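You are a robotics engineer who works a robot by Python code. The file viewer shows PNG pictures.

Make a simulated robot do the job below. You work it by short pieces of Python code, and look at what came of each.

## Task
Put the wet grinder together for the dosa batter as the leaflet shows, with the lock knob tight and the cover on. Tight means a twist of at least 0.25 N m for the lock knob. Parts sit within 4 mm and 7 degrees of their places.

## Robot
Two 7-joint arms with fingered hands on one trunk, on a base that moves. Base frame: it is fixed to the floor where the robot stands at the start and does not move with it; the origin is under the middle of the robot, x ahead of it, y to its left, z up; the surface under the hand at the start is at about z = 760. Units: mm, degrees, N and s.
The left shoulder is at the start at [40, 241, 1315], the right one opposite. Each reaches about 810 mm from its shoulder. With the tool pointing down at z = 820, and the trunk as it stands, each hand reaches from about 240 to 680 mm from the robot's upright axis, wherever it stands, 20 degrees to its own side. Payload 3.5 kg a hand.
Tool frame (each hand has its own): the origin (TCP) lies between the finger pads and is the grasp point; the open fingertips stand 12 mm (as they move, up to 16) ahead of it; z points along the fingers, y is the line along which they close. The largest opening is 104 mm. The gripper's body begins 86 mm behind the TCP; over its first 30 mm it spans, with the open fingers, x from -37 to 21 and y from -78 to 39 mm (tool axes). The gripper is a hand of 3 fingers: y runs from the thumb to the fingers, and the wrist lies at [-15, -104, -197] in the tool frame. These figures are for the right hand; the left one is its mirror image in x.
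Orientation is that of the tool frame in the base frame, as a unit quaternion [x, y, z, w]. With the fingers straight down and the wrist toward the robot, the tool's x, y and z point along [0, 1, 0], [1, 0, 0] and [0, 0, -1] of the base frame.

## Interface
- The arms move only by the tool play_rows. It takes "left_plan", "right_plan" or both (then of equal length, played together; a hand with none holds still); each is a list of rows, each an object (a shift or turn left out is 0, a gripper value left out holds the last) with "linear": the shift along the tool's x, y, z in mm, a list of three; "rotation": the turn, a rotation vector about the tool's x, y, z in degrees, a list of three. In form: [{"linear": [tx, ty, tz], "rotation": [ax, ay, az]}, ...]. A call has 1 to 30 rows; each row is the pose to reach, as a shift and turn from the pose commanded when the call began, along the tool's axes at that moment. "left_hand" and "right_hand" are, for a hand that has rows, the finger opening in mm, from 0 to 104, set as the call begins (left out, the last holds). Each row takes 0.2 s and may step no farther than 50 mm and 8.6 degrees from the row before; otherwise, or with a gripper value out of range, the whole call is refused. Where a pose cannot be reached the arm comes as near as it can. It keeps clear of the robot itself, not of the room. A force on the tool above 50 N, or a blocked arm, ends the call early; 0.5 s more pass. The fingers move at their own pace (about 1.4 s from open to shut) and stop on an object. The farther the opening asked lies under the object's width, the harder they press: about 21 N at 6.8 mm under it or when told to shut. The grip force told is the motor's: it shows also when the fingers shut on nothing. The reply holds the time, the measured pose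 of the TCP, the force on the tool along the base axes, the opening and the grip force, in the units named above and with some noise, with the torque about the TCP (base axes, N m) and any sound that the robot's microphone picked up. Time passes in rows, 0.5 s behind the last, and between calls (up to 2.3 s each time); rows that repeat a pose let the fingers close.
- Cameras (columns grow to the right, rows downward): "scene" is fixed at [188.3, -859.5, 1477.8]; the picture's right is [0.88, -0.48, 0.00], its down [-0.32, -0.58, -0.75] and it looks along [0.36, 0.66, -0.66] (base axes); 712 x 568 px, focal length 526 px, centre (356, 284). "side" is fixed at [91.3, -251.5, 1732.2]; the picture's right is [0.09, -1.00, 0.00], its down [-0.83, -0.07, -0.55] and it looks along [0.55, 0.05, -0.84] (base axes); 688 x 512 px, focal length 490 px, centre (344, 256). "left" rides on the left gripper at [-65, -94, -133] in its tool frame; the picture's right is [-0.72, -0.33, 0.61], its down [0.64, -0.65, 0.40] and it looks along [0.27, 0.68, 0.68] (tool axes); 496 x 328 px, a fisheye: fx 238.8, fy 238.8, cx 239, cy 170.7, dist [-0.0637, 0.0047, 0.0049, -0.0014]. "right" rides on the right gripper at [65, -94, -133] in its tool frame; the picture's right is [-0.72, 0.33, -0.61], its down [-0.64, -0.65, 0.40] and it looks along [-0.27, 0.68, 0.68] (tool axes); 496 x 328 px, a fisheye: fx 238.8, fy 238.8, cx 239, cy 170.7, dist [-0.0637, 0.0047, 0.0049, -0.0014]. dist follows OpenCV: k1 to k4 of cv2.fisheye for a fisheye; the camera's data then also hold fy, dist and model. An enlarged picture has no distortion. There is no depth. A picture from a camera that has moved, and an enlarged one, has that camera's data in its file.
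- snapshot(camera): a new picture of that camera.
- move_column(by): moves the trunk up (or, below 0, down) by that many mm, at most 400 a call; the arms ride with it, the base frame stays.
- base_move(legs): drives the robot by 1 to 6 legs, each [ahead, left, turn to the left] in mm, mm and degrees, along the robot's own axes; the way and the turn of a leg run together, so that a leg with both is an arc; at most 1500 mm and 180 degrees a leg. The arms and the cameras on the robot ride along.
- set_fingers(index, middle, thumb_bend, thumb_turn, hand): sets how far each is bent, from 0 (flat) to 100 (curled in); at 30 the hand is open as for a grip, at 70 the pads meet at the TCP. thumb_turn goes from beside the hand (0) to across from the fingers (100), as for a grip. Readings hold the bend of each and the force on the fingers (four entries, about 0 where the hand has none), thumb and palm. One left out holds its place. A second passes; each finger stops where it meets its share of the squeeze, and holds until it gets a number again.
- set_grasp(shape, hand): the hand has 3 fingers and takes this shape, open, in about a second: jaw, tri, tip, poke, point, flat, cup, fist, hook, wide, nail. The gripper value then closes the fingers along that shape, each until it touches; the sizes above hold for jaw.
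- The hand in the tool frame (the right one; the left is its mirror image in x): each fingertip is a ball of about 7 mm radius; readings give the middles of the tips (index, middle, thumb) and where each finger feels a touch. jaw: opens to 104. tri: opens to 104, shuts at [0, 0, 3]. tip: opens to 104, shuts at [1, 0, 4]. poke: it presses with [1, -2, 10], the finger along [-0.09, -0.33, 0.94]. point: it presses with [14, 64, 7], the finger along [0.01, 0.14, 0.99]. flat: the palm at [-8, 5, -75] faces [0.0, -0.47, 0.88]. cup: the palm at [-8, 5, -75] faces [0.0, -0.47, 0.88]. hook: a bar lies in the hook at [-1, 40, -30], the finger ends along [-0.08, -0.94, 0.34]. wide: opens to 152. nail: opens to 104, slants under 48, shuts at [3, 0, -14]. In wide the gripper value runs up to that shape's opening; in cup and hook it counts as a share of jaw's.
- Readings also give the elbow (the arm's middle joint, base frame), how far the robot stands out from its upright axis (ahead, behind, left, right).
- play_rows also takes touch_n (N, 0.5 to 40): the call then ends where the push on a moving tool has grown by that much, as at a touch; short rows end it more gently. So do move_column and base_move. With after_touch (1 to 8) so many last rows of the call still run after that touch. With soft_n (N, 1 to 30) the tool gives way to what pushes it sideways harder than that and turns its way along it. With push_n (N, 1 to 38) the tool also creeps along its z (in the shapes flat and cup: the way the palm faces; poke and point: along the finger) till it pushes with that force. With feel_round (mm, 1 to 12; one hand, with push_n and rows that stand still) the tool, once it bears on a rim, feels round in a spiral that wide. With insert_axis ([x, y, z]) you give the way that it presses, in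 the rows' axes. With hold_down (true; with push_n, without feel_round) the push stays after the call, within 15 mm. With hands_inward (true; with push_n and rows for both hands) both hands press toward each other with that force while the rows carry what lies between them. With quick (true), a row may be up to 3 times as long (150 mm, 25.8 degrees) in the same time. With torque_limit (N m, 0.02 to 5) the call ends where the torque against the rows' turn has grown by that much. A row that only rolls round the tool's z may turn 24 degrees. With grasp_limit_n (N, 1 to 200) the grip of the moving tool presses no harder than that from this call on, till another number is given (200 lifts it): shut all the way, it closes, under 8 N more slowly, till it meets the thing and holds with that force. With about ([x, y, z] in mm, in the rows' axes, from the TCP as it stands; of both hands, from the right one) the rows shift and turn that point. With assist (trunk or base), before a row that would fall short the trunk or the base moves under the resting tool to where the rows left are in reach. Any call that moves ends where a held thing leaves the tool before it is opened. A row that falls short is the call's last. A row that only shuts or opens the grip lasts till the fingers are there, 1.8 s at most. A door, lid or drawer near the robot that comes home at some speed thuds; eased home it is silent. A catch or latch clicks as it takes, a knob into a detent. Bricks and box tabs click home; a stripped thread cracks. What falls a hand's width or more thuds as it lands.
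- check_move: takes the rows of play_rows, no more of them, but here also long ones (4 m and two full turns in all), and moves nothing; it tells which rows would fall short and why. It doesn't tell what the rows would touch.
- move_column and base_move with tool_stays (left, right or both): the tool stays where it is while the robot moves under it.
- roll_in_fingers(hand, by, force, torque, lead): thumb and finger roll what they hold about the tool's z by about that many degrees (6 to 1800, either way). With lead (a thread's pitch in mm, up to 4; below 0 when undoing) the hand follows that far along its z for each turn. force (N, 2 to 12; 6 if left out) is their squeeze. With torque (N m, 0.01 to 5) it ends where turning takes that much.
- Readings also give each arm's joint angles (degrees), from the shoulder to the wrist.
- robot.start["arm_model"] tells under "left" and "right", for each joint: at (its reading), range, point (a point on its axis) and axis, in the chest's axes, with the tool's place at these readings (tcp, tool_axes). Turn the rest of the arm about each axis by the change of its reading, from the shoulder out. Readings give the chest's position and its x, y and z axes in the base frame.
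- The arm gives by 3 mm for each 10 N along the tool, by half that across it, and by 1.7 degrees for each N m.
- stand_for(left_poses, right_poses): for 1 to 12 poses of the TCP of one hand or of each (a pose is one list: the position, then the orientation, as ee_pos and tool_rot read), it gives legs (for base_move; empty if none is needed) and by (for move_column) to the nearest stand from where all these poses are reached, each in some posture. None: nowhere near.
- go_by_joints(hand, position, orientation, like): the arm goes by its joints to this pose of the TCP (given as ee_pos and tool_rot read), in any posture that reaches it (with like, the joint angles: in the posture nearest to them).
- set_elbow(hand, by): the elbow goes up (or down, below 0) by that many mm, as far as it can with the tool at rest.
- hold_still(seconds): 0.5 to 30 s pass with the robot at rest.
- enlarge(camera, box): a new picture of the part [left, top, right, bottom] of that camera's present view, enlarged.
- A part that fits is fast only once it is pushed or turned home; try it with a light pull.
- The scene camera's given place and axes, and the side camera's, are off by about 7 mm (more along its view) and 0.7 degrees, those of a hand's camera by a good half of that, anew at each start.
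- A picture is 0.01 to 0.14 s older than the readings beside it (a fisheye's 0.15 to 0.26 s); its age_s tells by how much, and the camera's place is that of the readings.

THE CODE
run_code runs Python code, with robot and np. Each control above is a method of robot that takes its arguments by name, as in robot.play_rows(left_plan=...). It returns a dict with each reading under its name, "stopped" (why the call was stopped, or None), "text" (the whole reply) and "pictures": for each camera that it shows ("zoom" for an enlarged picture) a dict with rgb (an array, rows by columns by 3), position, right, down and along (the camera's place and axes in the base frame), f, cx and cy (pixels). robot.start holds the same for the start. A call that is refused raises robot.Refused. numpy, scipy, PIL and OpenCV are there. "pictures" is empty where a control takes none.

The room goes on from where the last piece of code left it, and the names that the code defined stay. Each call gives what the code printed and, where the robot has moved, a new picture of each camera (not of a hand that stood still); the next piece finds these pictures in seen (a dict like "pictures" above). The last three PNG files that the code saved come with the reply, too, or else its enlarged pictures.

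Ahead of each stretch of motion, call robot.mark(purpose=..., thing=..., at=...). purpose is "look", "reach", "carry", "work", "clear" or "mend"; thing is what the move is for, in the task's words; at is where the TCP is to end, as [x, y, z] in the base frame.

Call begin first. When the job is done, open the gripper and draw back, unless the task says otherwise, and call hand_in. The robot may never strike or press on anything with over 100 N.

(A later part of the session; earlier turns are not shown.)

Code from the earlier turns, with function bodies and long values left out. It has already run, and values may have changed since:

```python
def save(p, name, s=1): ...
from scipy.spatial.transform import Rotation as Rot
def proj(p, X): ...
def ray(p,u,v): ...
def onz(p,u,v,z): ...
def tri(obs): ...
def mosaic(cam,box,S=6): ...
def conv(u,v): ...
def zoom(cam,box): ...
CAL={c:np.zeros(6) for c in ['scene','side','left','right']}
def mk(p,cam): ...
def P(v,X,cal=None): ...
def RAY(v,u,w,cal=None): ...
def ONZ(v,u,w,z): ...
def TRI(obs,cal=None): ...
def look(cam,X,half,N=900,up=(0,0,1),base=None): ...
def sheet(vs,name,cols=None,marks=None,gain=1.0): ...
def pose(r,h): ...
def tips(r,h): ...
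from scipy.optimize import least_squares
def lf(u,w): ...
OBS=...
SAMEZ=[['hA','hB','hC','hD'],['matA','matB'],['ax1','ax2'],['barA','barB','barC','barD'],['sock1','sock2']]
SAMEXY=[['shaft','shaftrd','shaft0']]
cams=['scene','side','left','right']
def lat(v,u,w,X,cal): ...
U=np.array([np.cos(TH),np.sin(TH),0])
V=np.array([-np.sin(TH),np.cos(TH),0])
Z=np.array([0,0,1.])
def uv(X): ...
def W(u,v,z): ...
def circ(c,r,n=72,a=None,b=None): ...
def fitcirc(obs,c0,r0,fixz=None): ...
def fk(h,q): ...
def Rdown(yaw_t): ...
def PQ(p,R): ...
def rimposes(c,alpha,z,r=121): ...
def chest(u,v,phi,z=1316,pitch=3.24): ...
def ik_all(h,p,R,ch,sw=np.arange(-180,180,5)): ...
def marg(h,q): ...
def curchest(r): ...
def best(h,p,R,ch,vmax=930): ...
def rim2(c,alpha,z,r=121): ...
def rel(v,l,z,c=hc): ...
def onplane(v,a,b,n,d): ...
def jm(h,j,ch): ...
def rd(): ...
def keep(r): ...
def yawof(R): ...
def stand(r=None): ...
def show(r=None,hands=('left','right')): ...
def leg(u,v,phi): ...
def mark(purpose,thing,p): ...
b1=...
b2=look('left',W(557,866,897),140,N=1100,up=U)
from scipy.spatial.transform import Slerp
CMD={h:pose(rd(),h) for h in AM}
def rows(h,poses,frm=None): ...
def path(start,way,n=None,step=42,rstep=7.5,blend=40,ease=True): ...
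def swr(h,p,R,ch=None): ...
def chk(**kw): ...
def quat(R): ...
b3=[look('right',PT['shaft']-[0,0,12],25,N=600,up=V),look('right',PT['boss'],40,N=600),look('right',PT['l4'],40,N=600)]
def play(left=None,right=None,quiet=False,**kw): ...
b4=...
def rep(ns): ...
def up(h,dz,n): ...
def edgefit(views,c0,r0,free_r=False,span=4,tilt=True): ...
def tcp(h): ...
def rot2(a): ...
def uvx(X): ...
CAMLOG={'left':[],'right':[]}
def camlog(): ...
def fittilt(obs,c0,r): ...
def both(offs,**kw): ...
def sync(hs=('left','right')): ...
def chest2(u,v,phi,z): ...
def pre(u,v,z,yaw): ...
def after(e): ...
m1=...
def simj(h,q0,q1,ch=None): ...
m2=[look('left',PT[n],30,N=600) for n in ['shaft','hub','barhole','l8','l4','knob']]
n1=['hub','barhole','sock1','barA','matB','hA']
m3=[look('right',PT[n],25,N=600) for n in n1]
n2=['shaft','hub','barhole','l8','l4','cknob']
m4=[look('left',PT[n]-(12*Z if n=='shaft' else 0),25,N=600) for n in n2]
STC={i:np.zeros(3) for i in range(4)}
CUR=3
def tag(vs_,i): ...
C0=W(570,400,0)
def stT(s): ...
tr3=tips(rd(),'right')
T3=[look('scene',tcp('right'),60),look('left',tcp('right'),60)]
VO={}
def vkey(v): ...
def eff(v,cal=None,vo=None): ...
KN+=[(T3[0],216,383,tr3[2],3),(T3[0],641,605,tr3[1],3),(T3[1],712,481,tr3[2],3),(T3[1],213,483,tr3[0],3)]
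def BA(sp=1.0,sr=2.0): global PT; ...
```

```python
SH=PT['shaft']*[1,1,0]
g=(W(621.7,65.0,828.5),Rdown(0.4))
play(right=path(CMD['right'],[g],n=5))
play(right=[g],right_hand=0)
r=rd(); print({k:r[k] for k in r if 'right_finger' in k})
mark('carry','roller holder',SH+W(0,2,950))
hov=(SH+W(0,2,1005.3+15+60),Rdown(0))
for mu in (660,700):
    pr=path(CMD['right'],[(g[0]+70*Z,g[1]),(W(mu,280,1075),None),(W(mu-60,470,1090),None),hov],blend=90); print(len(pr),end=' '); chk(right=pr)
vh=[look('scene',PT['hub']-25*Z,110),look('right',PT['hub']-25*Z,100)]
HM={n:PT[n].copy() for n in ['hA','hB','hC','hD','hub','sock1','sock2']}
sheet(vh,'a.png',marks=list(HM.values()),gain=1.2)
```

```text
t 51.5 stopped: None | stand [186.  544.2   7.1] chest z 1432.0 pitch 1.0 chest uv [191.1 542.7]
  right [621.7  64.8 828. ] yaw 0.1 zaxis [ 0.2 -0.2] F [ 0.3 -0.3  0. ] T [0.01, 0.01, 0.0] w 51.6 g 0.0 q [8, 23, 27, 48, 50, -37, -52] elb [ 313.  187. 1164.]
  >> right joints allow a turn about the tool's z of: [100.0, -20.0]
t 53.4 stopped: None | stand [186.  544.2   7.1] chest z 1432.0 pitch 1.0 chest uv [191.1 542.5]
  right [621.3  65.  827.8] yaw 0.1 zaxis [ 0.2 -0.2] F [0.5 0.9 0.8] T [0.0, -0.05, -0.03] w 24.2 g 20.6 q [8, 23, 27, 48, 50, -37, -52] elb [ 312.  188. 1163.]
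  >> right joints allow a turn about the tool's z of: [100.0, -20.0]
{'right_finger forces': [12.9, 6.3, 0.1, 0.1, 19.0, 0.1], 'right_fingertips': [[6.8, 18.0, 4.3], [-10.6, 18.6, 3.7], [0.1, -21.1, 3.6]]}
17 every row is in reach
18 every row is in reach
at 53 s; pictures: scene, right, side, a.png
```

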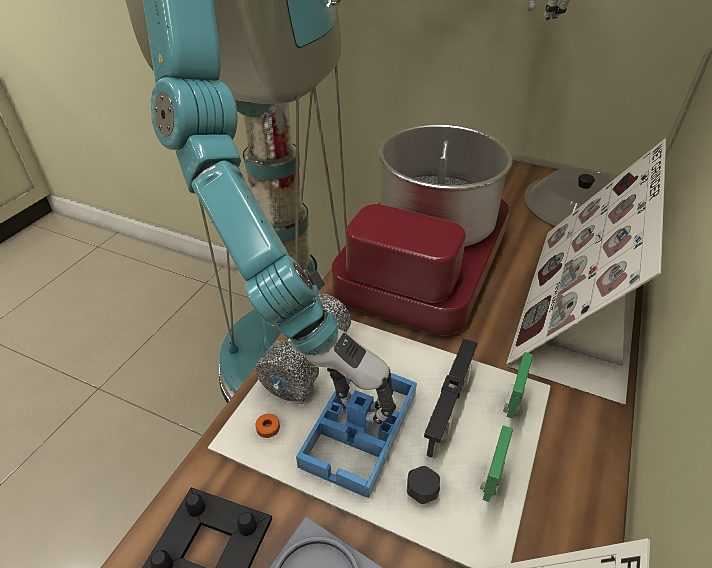

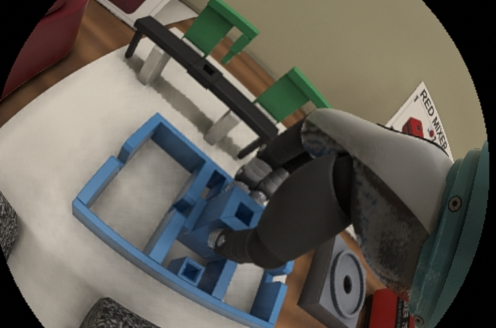

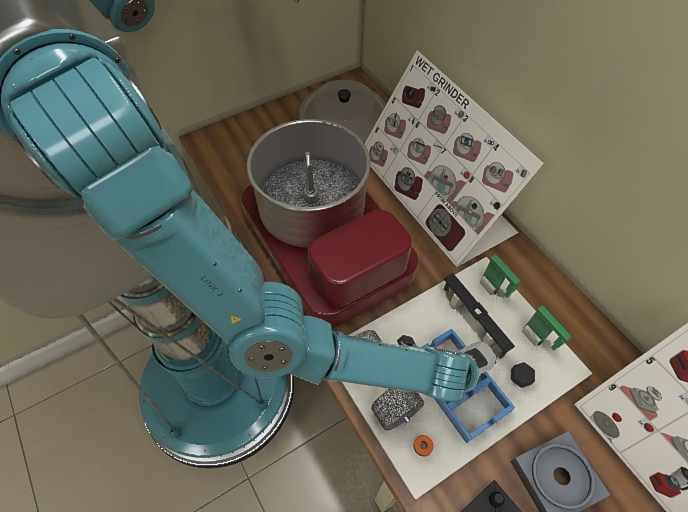

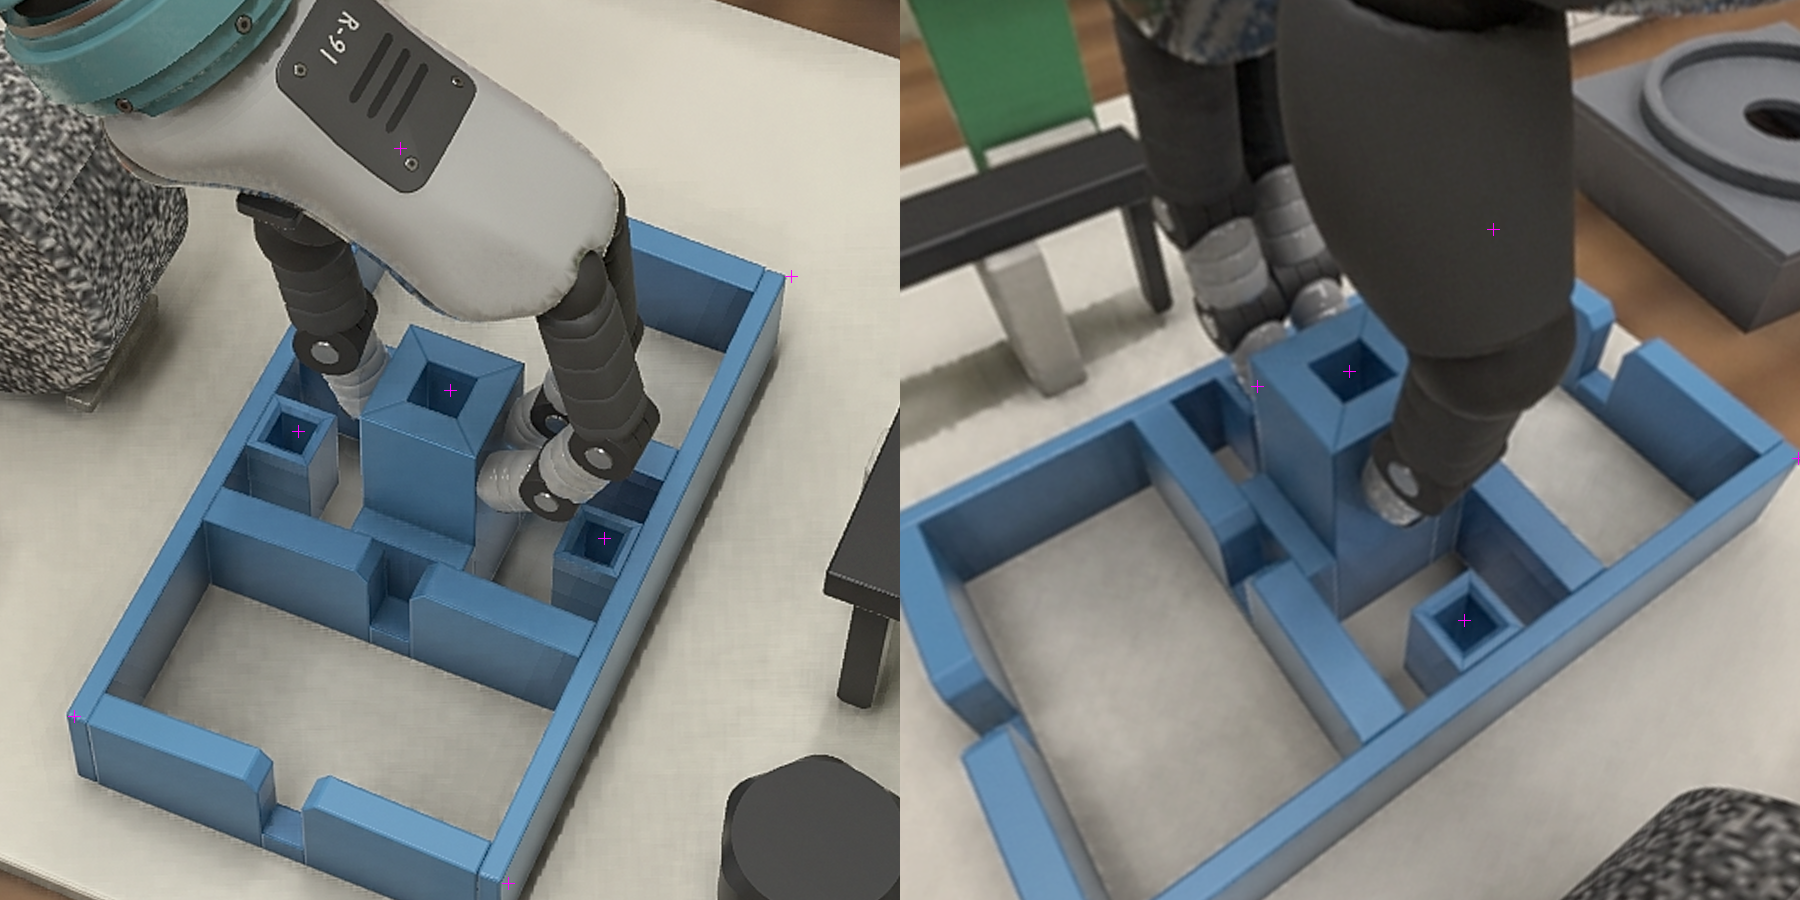

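```python
hov=(SH+W(1.7,2,1005.3+15+60),Rdown(-0.2))
pr=path(CMD['right'],[(g[0]+70*Z,g[1]),(W(650,280,1075),None),(W(600,470,1090),None),hov],blend=90)
play(right=pr+[hov]); camlog()
hc0=HM['hub']*[1,1,0]
HL={n:uvx(HM[n]-hc0-768.3*Z) for n in HM}
print(HL)
def HP(c,R=np.eye(3)): return {n:c+R@W(*HL[n]) for n in HL}
pred=HP(SH+1020.3*Z)
vh=[look('scene',SH+1040*Z,120),look('left',SH+1040*Z,125)]
sheet(vh,'a.png',marks=list(pred.values())+[PT['shaft']],gain=1.2)
vh2=[look('right',SH+1045*Z,115),look('side',SH+1040*Z,120)]
sheet(vh2,'b.png',marks=list(pred.values())+[PT['shaft']],gain=1.2)
```

```text
t 57.5 stopped: None | stand [186.1 544.2   7.1] chest z 1429.9 pitch 1.0 chest uv [191.1 542.4]
  right [ 575.2  569.2 1080.3] yaw -0.3 zaxis [0.  0.1] F [ 0.1 -0.1 -2. ] T [0.04, -0.03, -0.02] w 23.2 g 20.8 q [19, 1, -48, 113, -17, -102, 49] elb [ 348.  338. 1147.]
  >> right joints allow a turn about the tool's z of: [20.0, -250.0]
{'hA': array([-56.1,  94.9,  30. ]), 'hB': array([54.7, 96.1, 29.9]), 'hC': array([ 56.4, -95.2,  29.9]), 'hD': array([-55.2, -95.9,  29.9]), 'hub': array([ 0.,  0., 71.]), 'sock1': array([-41.5,  -0.4,  30.7]), 'sock2': array([41.2,  0.7, 30.7])}
at 58 s; pictures: scene, right, side, a.png, b.png
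```

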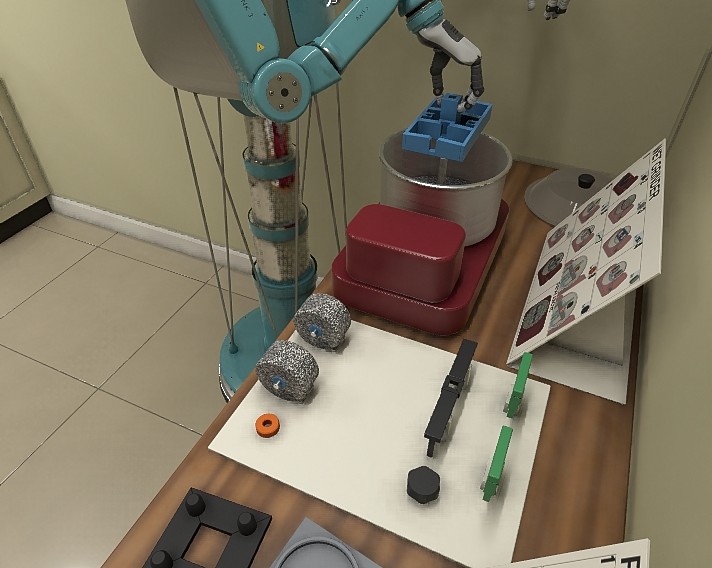

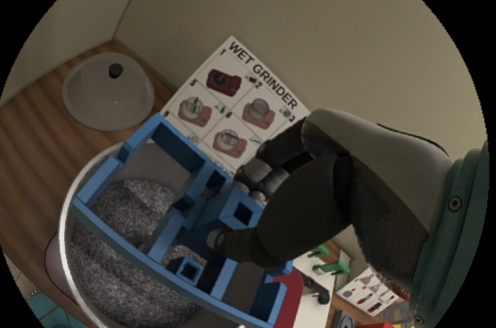

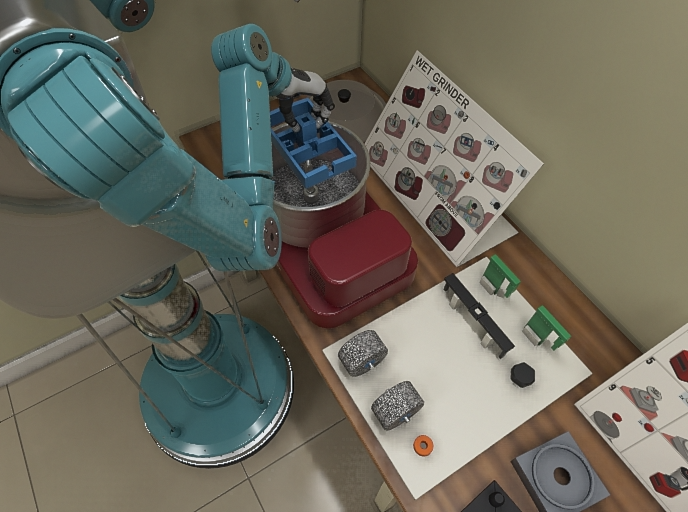

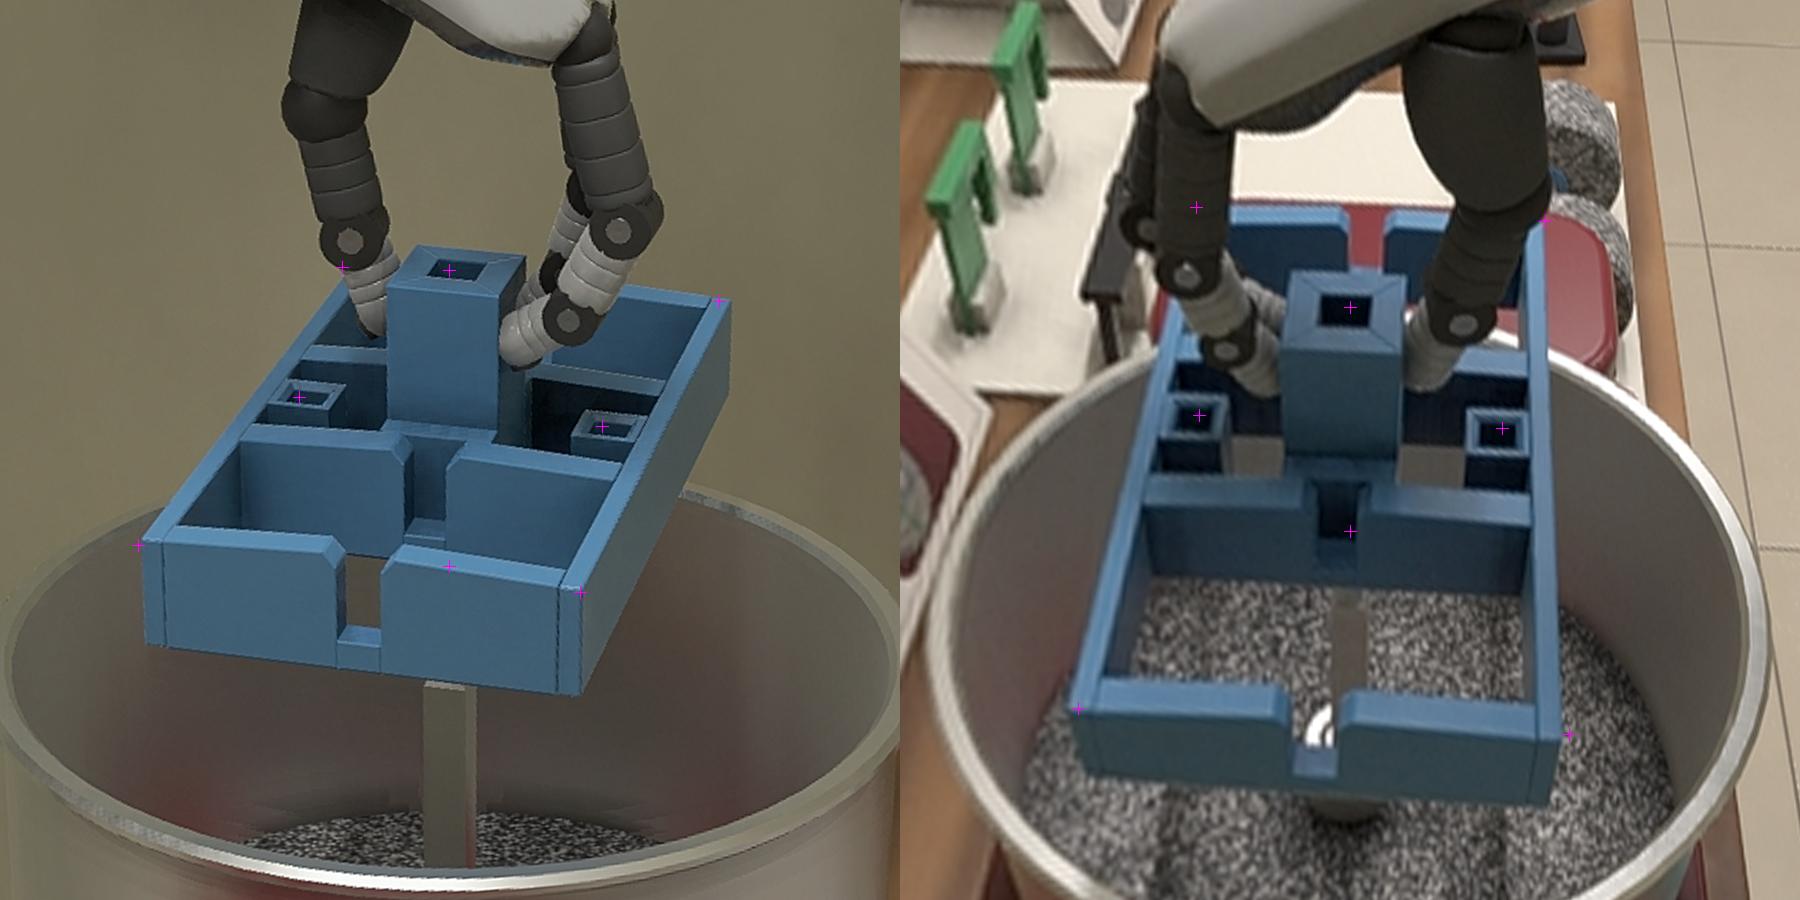

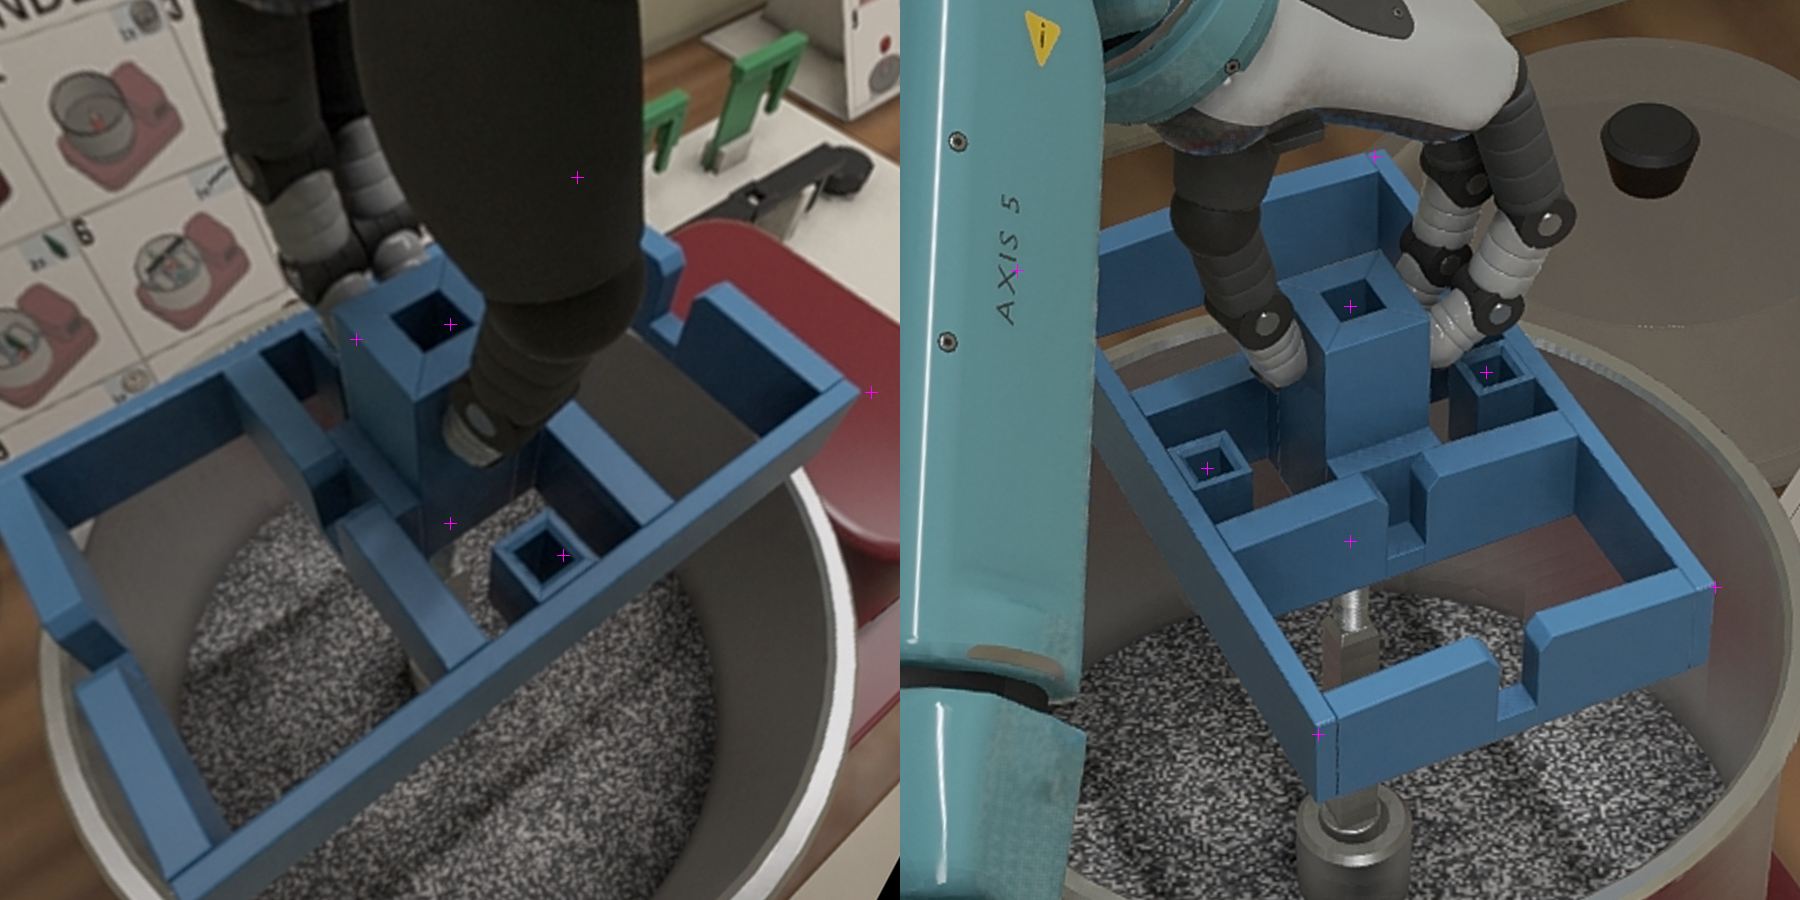

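```python
TB=np.stack([U,V,Z],1)
def fitpose(obs,c0,yaw0=0,prior=None):
    """obs: (view,u,v,local xyz in table axes); returns centre (uvz) and rotvec deg in table axes"""
    R0=Rot.from_rotvec([0,0,yaw0],degrees=True)
    def res(x):
        R=(Rot.from_rotvec(x[3:],degrees=True)*R0).as_matrix()
        r=np.concatenate([lat(v,a,b,TB@(x[:3]+R@np.array(m,float)),CAL) for v,a,b,m in obs])
        return np.concatenate([r,x[3:]*0.3/np.array(prior)]) if prior is not None else r
    o=least_squares(res,list(c0)+[0,0,0],loss='soft_l1',f_scale=.6)
    print('pose',o.x[:3].round(2).tolist(),'rot',o.x[3:].round(2).tolist(),'res',np.linalg.norm(o.fun[:2*len(obs)].reshape(-1,2),axis=1).round(1)); return o.x
a_,b_=55.6,95.6
hA,hB,hC,hD=(-a_,b_,30),(a_,b_,30),(a_,-b_,30),(-a_,-b_,30)
ob=[(vh[0],141,541,hD),(vh[0],581,588,hC),(vh[0],731,299,hB),(vh[0],145,643,(-a_,-b_,0)),(vh[0],580,695,(a_,-b_,0)),(vh[0],457,270,(0,0,71)),(vh[0],305,395,(-41.3,0,30.6)),(vh[0],608,427,(41.3,0,30.6)),
(vh2[1],415,724,hD),(vh2[1],814,585,hC),(vh2[1],484,149,hB),(vh2[1],419,802,(-a_,-b_,0)),(vh2[1],806,662,(a_,-b_,0)),(vh2[1],454,300,(0,0,71)),(vh2[1],311,460,(-41.3,0,30.6)),(vh2[1],590,369,(41.3,0,30.6))]
x=fitpose(ob,[572,565,1020]); print(uv(PT['shaft']))
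vz=[look('scene',SH+1070*Z,35),look('side',SH+1070*Z,35)]
R=Rot.from_rotvec(x[3:],degrees=True).as_matrix()
def sq(c,R,h,z): return np.array([TB@(c+R@np.array([a*h,b*h,z])) for a,b in [(1,1),(1,-1),(-1,-1),(-1,1),(1,1)]])
sheet(vz,'a.png',marks=[sq(x[:3],R,14.9,71),sq(x[:3],R,6.3,71)],gain=1.3)
```

```text
pose [573.6, 566.5, 1020.97] rot [-0.16, -0.1, -0.41] res [0.8 0.1 0.3 0.9 0.8 0.8 0.9 0.7 0.4 0.4 0.5 1.1 0.6 0.5 0.3 0.5]
[ 572.1  565.1 1005.3]
at 58 s; pictures: a.png
```

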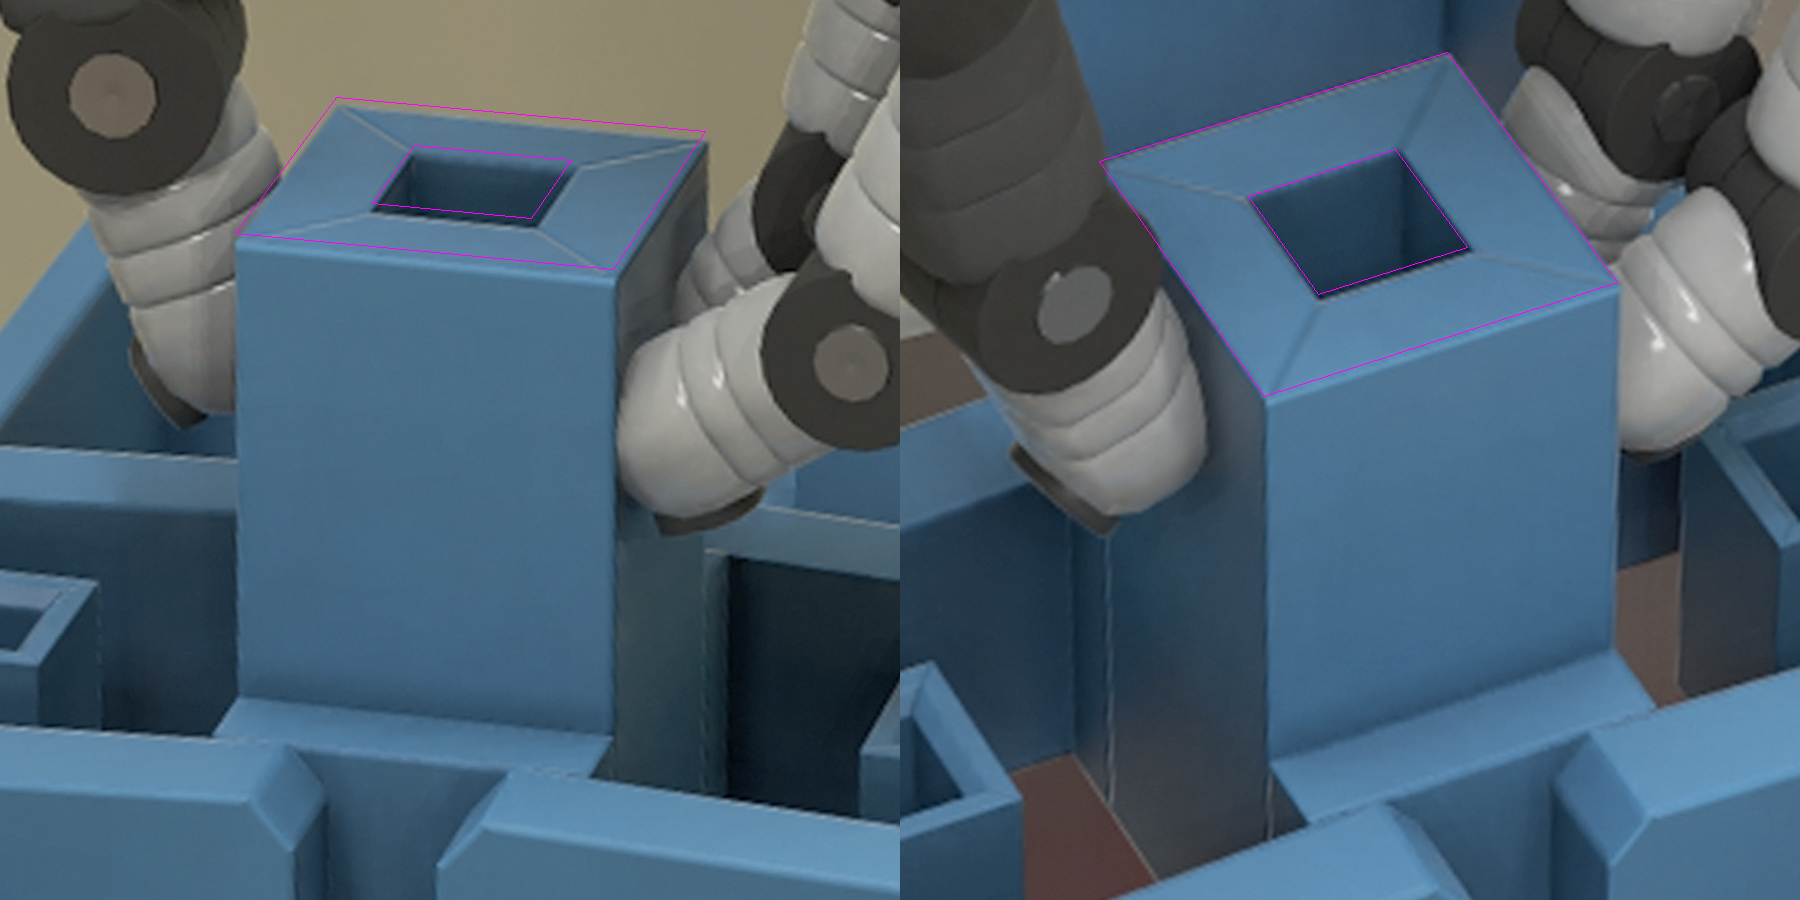

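```python
p0,R0=CMD['right']; d=W(-1.3,-1.2,0); R1=Rdown(0.1)
pr=[(p0+d-dz*Z,R1) for dz in (5,10,15,20,25,30,35,40,45,50,55,60)]
r=play(right=pr,touch_n=6)
if not r['stopped']:
    p0=CMD['right'][0]; r=play(right=[(p0-dz*Z,R1) for dz in np.arange(5,73,4.8)],touch_n=8)
vh=[look('scene',SH+960*Z,120),look('left',SH+930*Z,130)]
sheet(vh,'a.png',marks=list(HP(SH+891*Z).values())+[PT['shaft']],gain=1.3)
```

```text
t 60.3 stopped: None | stand [186.1 544.2   7.1] chest z 1429.9 pitch 1.0 chest uv [191.2 542.5]
  right [ 573.2  566.2 1020. ] yaw 0.1 zaxis [ 0.1 -0. ] F [ 2.3  0.4 -1.7] T [0.01, -0.08, 0.03] w 23.1 g 21.5 q [14, 4, -49, 106, -18, -91, 53] elb [ 326.  325. 1140.]
  >> right joints allow a turn about the tool's z of: [20.0, -240.0]
t 64.1 stopped: stopped in row 15 (right hand): the force on the tool changed by as much as was asked; the commanded pose now lies on the row's line, as far along as the tool got | stand [186.  544.2   7.1] chest z 1431.3 pitch 1.0 chest uv [191.8 543.8]
  right [572.2 567.  952.7] yaw 0.1 zaxis [0.  0.1] F [ 0.3 -0.1  0.6] T [-0.01, 0.01, -0.02] w 22.7 g 21.2 q [12, 4, -50, 95, -20, -79, 59] elb [ 318.  317. 1135.]
  >> right joints allow a turn about the tool's z of: [10.0, -170.0] | stopped in row 15 (right hand): the force on the tool changed by as much as was asked; the commanded pose now lies on the row's line, as far along as the tool got
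at 64 s; pictures: scene, right, side, a.png
```

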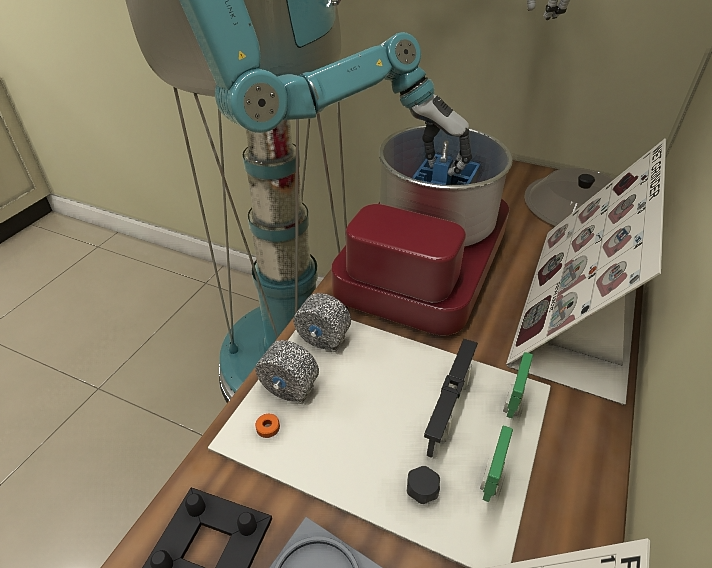

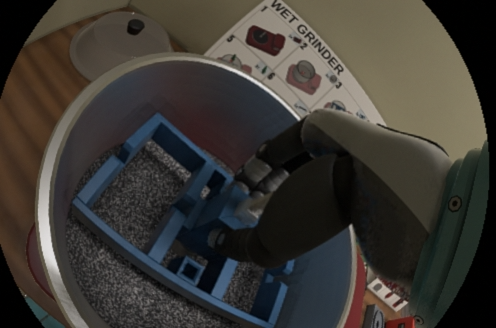

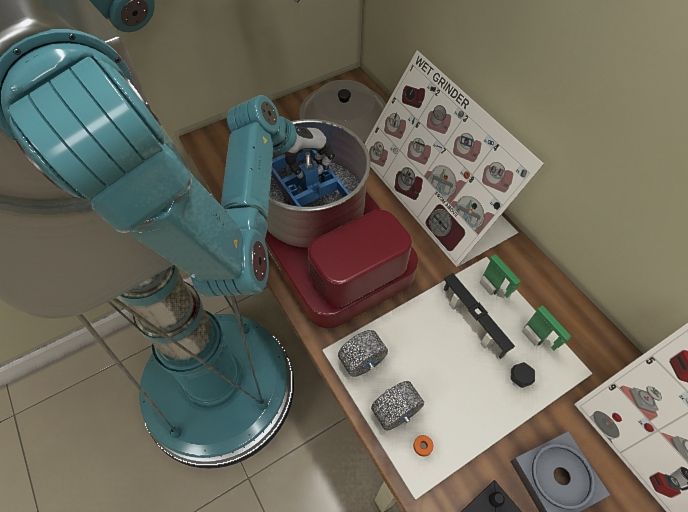

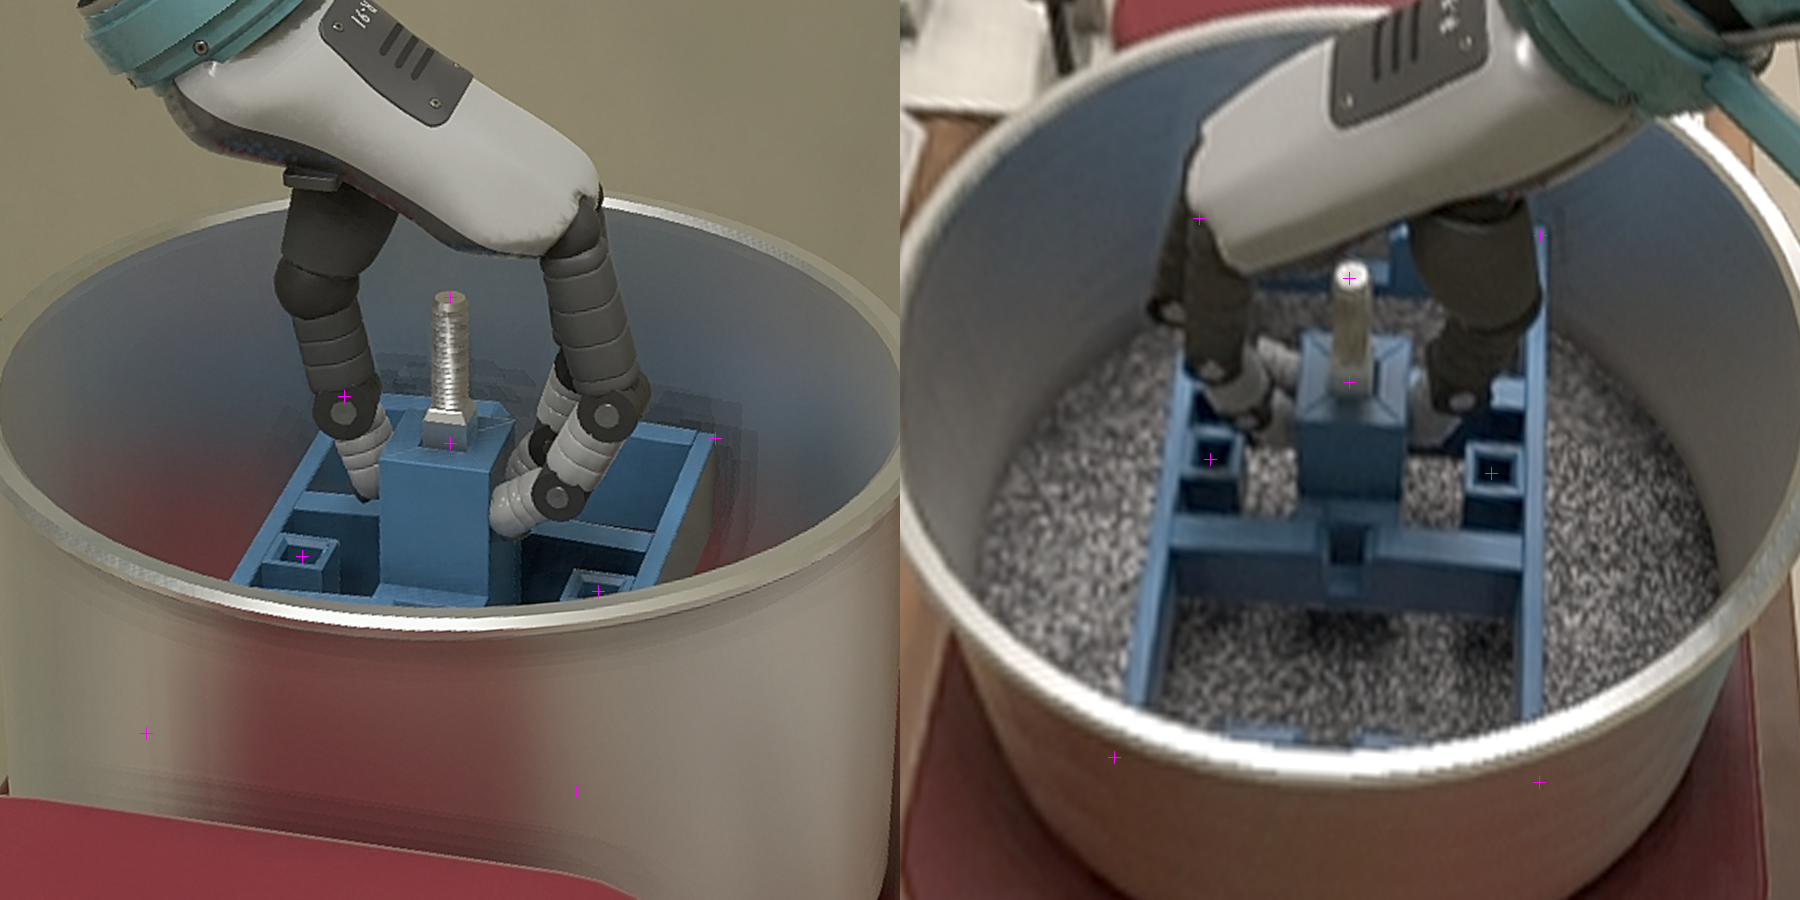

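```python
t3=W(620.5,66.5,900)
def tl_(v,a,b,x,t=t3):
    X=onplane(v,a,b,V,t@V+x)-t; return (round(float(X@U),1),round(float(-X[2]),1))
print('w=51.6 thumbIP',tl_(T3[0],137,307,-8),tl_(T3[1],781,370,8),'mid PIP',tl_(T3[0],785,511,-19),tl_(T3[1],47,173,-4),'mid DIP',tl_(T3[0],714,621,-18),'idx PIP',tl_(T3[1],121,246,14),'idx DIP',tl_(T3[1],150,412,13),'thumb MCP outer',tl_(T3[1],884,70,0),tl_(T3[0],55,70,0))
t4=W(572.4,566.2,952.5)
print('w=23 thumbIP',tl_(vh[0],343,412,-8,t4),'mid PIP',tl_(vh[0],606,412,-19,t4),'mid DIP',tl_(vh[0],558,495,-18,t4),'thumb MCP outer',tl_(vh[0],274,285,0,t4))
vst=[look('scene',W(484,140,815),125),look('side',W(484,140,815),125)]
def stone(c,w=23,r=46,al=34):
    return [circ(c+s*w*V,r,a=U,b=Z) for s in(-1,1)]+[circ(c+s*al*V,4.5,a=U,b=Z) for s in(-1,1)]
sheet(vst,'a.png',marks=stone(W(484.2,204,814.5))+stone(W(484.2,84,814.5)),gain=1.3)
vs2=[look('left',W(484,204,815),70),look('left',SH+W(0,-60,915),55)]
sheet(vs2,'b.png',marks=stone(W(484.2,204,814.5))+stone(W(484.2,84,814.5)),gain=1.3)
```

```text
w=51.6 thumbIP (-40.6, -18.1) (-42.5, -17.4) mid PIP (54.2, -35.8) (55.2, -35.7) mid DIP (45.5, -7.4) idx PIP (42.9, -34.5) idx DIP (39.8, -9.8) thumb MCP outer (-54.4, -57.3) (-54.5, -50.0)
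w=23 thumbIP (-27.9, -18.9) mid PIP (45.6, -34.0) mid DIP (33.1, -7.4) thumb MCP outer (-48.6, -50.1)
at 64 s; pictures: a.png, b.png
```

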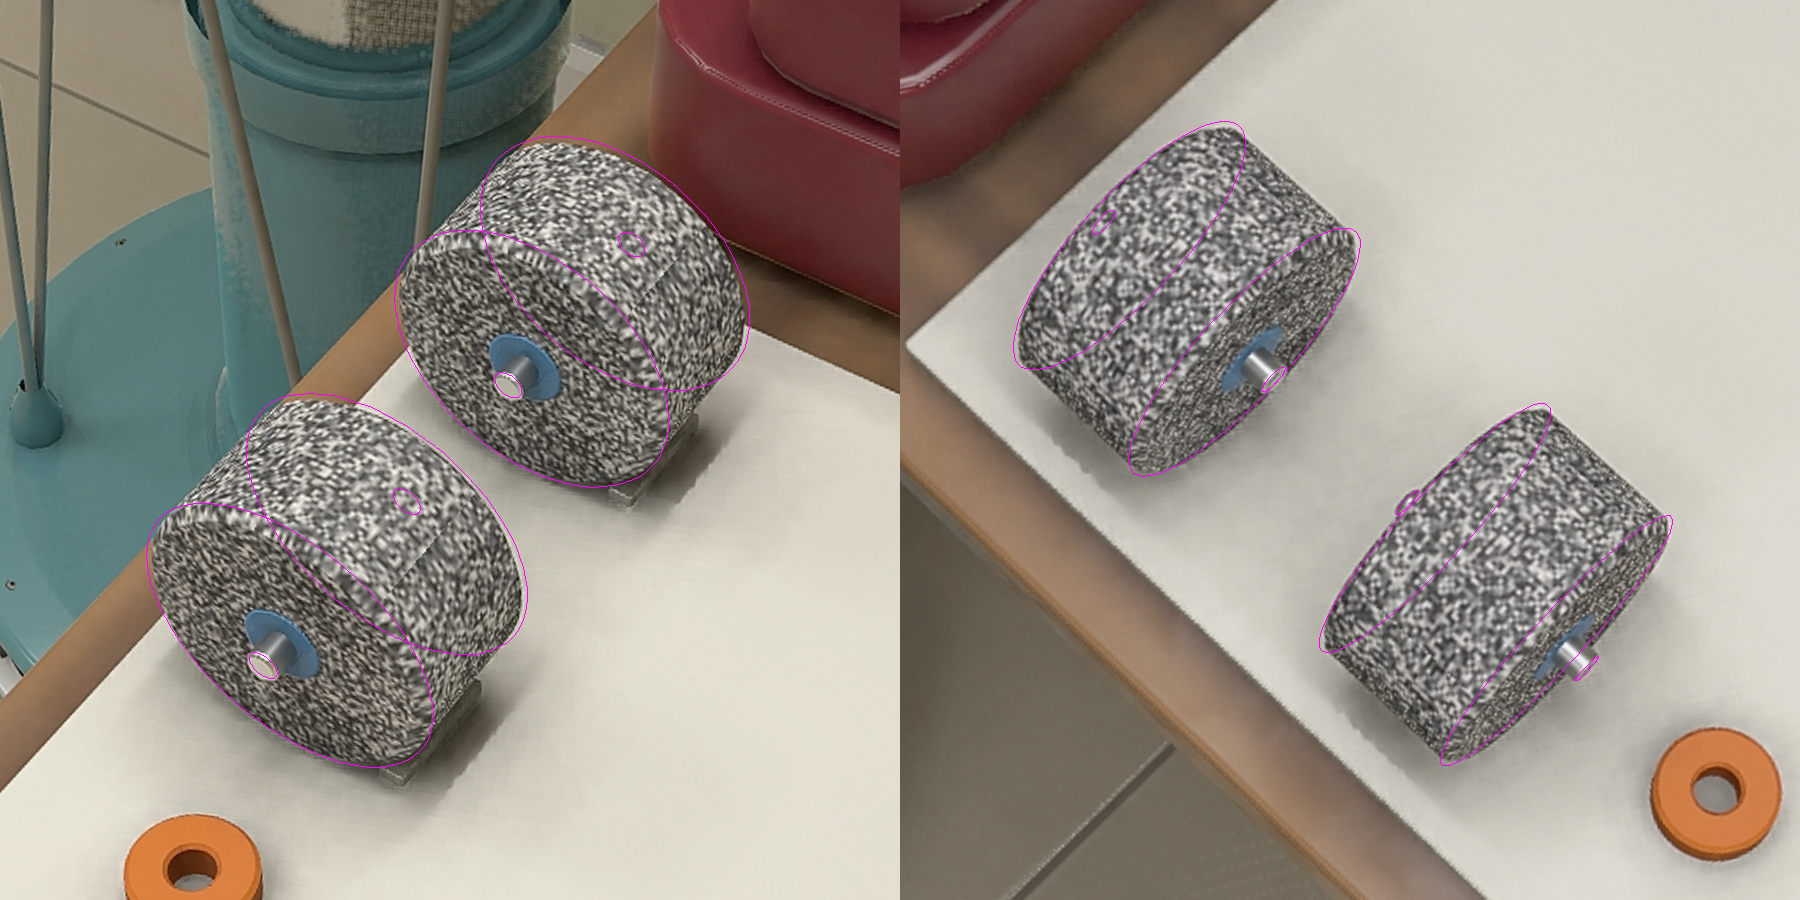

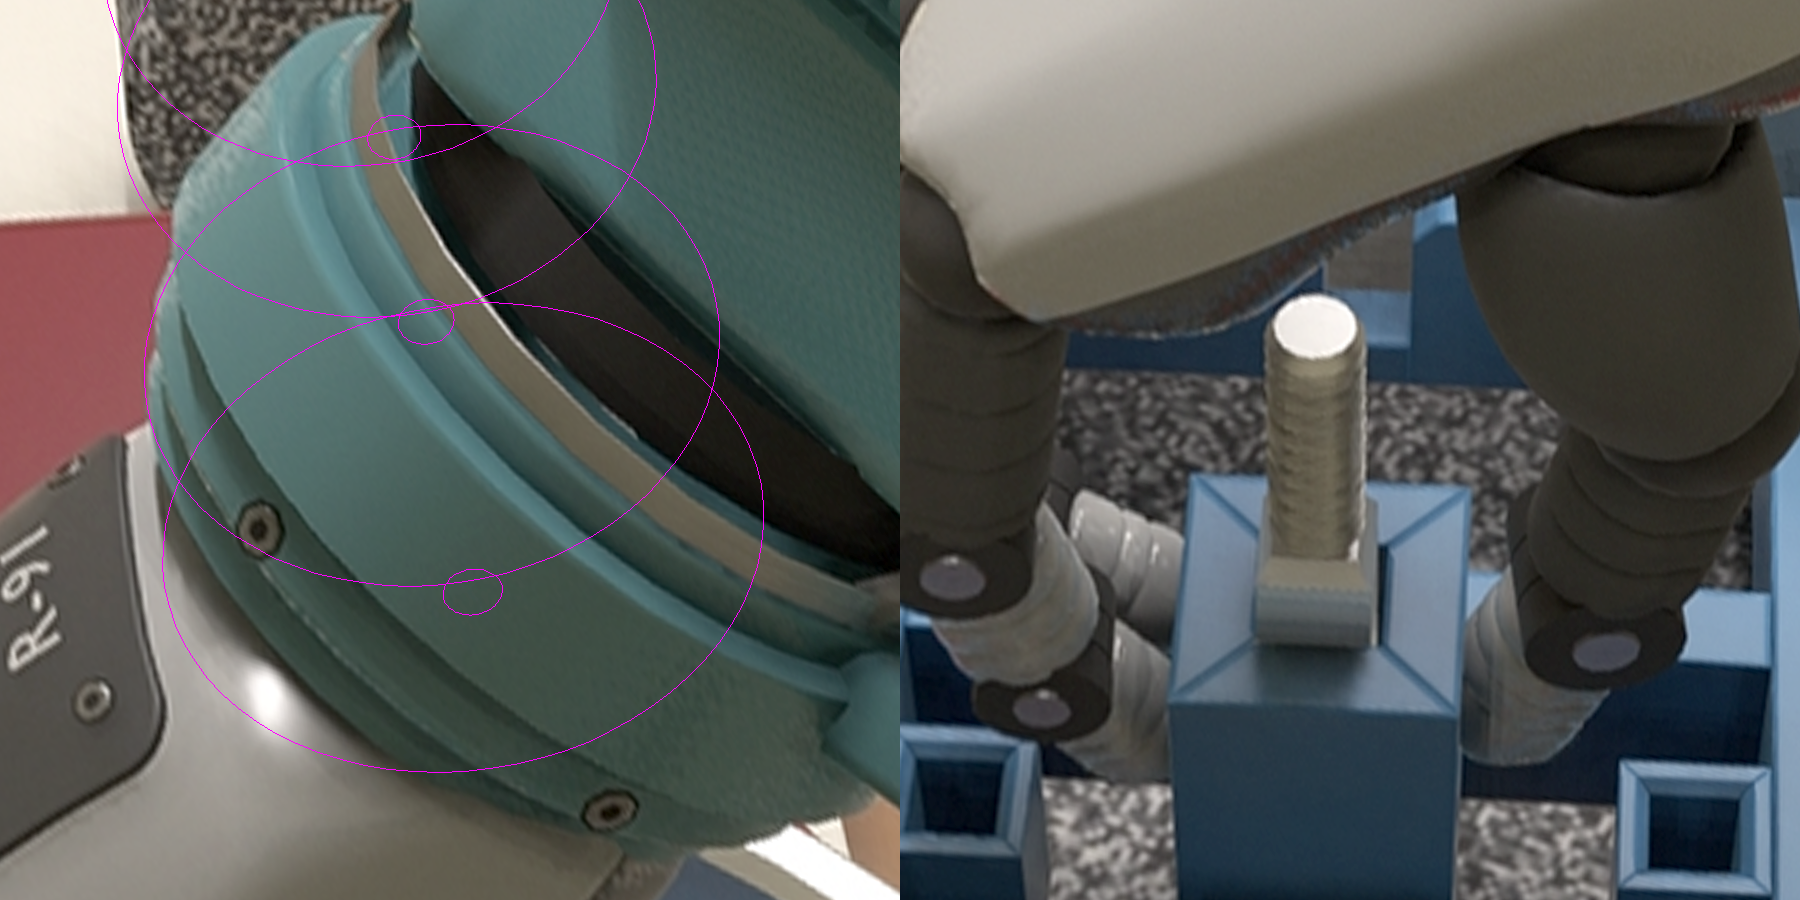

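```python
CMD['right']=(W(572.5,565.9,952.5),Rdown(0.1))
def K(u,v,z,y): return (W(u,v,z),Rdown(y))
def dense(h,keys,n=30,st=None):
    st=st or CMD[h]; segs=[]; a=st
    for b in keys: segs.append(max(np.linalg.norm(b[0]-a[0])/150,np.degrees(Rot.from_matrix(a[1].T@b[1]).magnitude())/35)); a=b
    ns=np.maximum(1,np.floor(np.array(segs)*(n-len(keys))/sum(segs)+1)).astype(int); out=[]; a=st
    for b,m in zip(keys,ns):
        sl=Slerp([0,1],Rot.from_matrix([a[1],b[1]]))
        out+=[(a[0]+(b[0]-a[0])*t,sl(t).as_matrix()) for t in np.arange(1,m+1)/m]; a=b
    return out,np.cumsum(ns)
def chain(h,keys):
    o,ix=dense(h,keys,26); print(ix.tolist(),end=' '); chk(**{h:o})
chain('right',[K(572,566,1040,0),K(560,330,1010,50),K(484,204,900,90),K(484,204,853,90),K(500,204,960,90),K(600,400,1105,90),K(572,625,1105,90),K(572,625,945,90)])
chain('right',[K(572,566,1040,0),K(560,330,1010,-50),K(484,204,900,-90),K(484,204,853,-90),K(500,204,960,-90),K(600,350,1085,-90),K(572,505,1085,-90),K(572,505,945,-90)])
chain('right',[K(572,566,1040,0),K(560,300,1010,-50),K(484,84,900,-90),K(484,84,853,-90),K(500,84,960,-90),K(600,350,1085,-90),K(572,505,1085,-90),K(572,505,945,-90)])
for k_ in [K(484,204,853,90),K(484,84,853,90),K(600,400,1105,90),K(572,625,1105,90),K(572,625,945,90),K(484,204,853,-90),K(484,84,853,-90),K(600,350,1085,-90),K(572,505,1085,-90),K(572,505,945,-90)]:
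    o=ik_all('right',*k_,curchest(rd())); o=o[(o[:,2]<90)&(o[:,6]<0)&(o[:,0]%15==0)]
    print(uv(k_[0]),round(yawof(k_[1])),' '.join(f'{int(x[0])}:{int(marg("right",x[1:8]))}' for x in o), o[marg('right',o[:,1:8]).argmax(),1:8].round() if len(o) else '')
```

```text
[2, 6, 9, 10, 12, 16, 20, 23] every row is in reach
[2, 6, 9, 10, 12, 16, 19, 22] right hand would fall short: row 17, 18, 19, 20 (row 17: joint 6, 7 at its end (1 is at the shoulder); short by 17.0 mm and 0.0 degrees; another posture of the arm reaches the last pose; with assist the robot looks for a place from which the rows are in reach)
[2, 6, 10, 11, 13, 18, 21, 23] right hand would fall short: row 19, 20, 21, 22 (row 19: joint 6, 7 at its end (1 is at the shoulder); short by 10.0 mm and 0.0 degrees; another posture of the arm reaches the last pose; with assist the robot looks for a place from which the rows are in reach)
[484. 204. 853.] 90 -75:0 -60:7 -45:9 -30:8 -15:9 0:13 15:18 30:25 45:33 60:42 75:51 90:60 105:47 120:29 135:7 [  -1.   52.  -31.   71.  102.  -55. -108.]
[484.  84. 853.] 90 -90:0 -75:3 -60:7 -45:12 -30:15 -15:15 0:16 15:19 30:23 45:27 60:32 75:37 90:37 105:37 120:25 135:8 [   6.   46.  -11.   40.   94.  -77. -131.]
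[ 600.  400. 1105.] 90 15:5 30:15 45:27 60:38 75:38 90:38 105:34 120:11 [ 34.  47. -38. 106.  83. -75. -45.]
[ 572.  625. 1105.] 90 -15:1 0:12 15:21 30:29 45:37 60:42 75:45 90:45 105:35 120:21 135:9 [ 78.  23. -97.  97.  81. -43.  -9.]
[572. 625. 945.] 90 -15:6 0:14 15:22 30:28 45:34 60:37 75:38 90:37 105:28 120:15 [ 53.  16. -89.  74.  75. -38. -31.]
[484. 204. 853.] -90 -30:1 -15:11 0:21 15:27 30:22 45:20 60:19 75:21 90:11 105:1 [-12.   9.  -4.  92. -28. -88. 106.]
[484.  84. 853.] -90 -120:2 -105:10 -90:4 -75:1 -45:1 -30:5 -15:11 0:19 15:27 30:37 45:35 60:34 75:34 90:34 105:24 120:14 135:4 [-13.  14.  12.  87. -21. -76.  94.]
[ 600.  350. 1085.] -90 90:0 [  74.   34.  -97.  104.   65. -114.  169.]
[ 572.  505. 1085.] -90  
[572. 505. 945.] -90 -15:0 0:0 60:2 75:4 [  55.    0.  -96.   63.   51. -106.  168.]
at 64 s; pictures: scene, side
```

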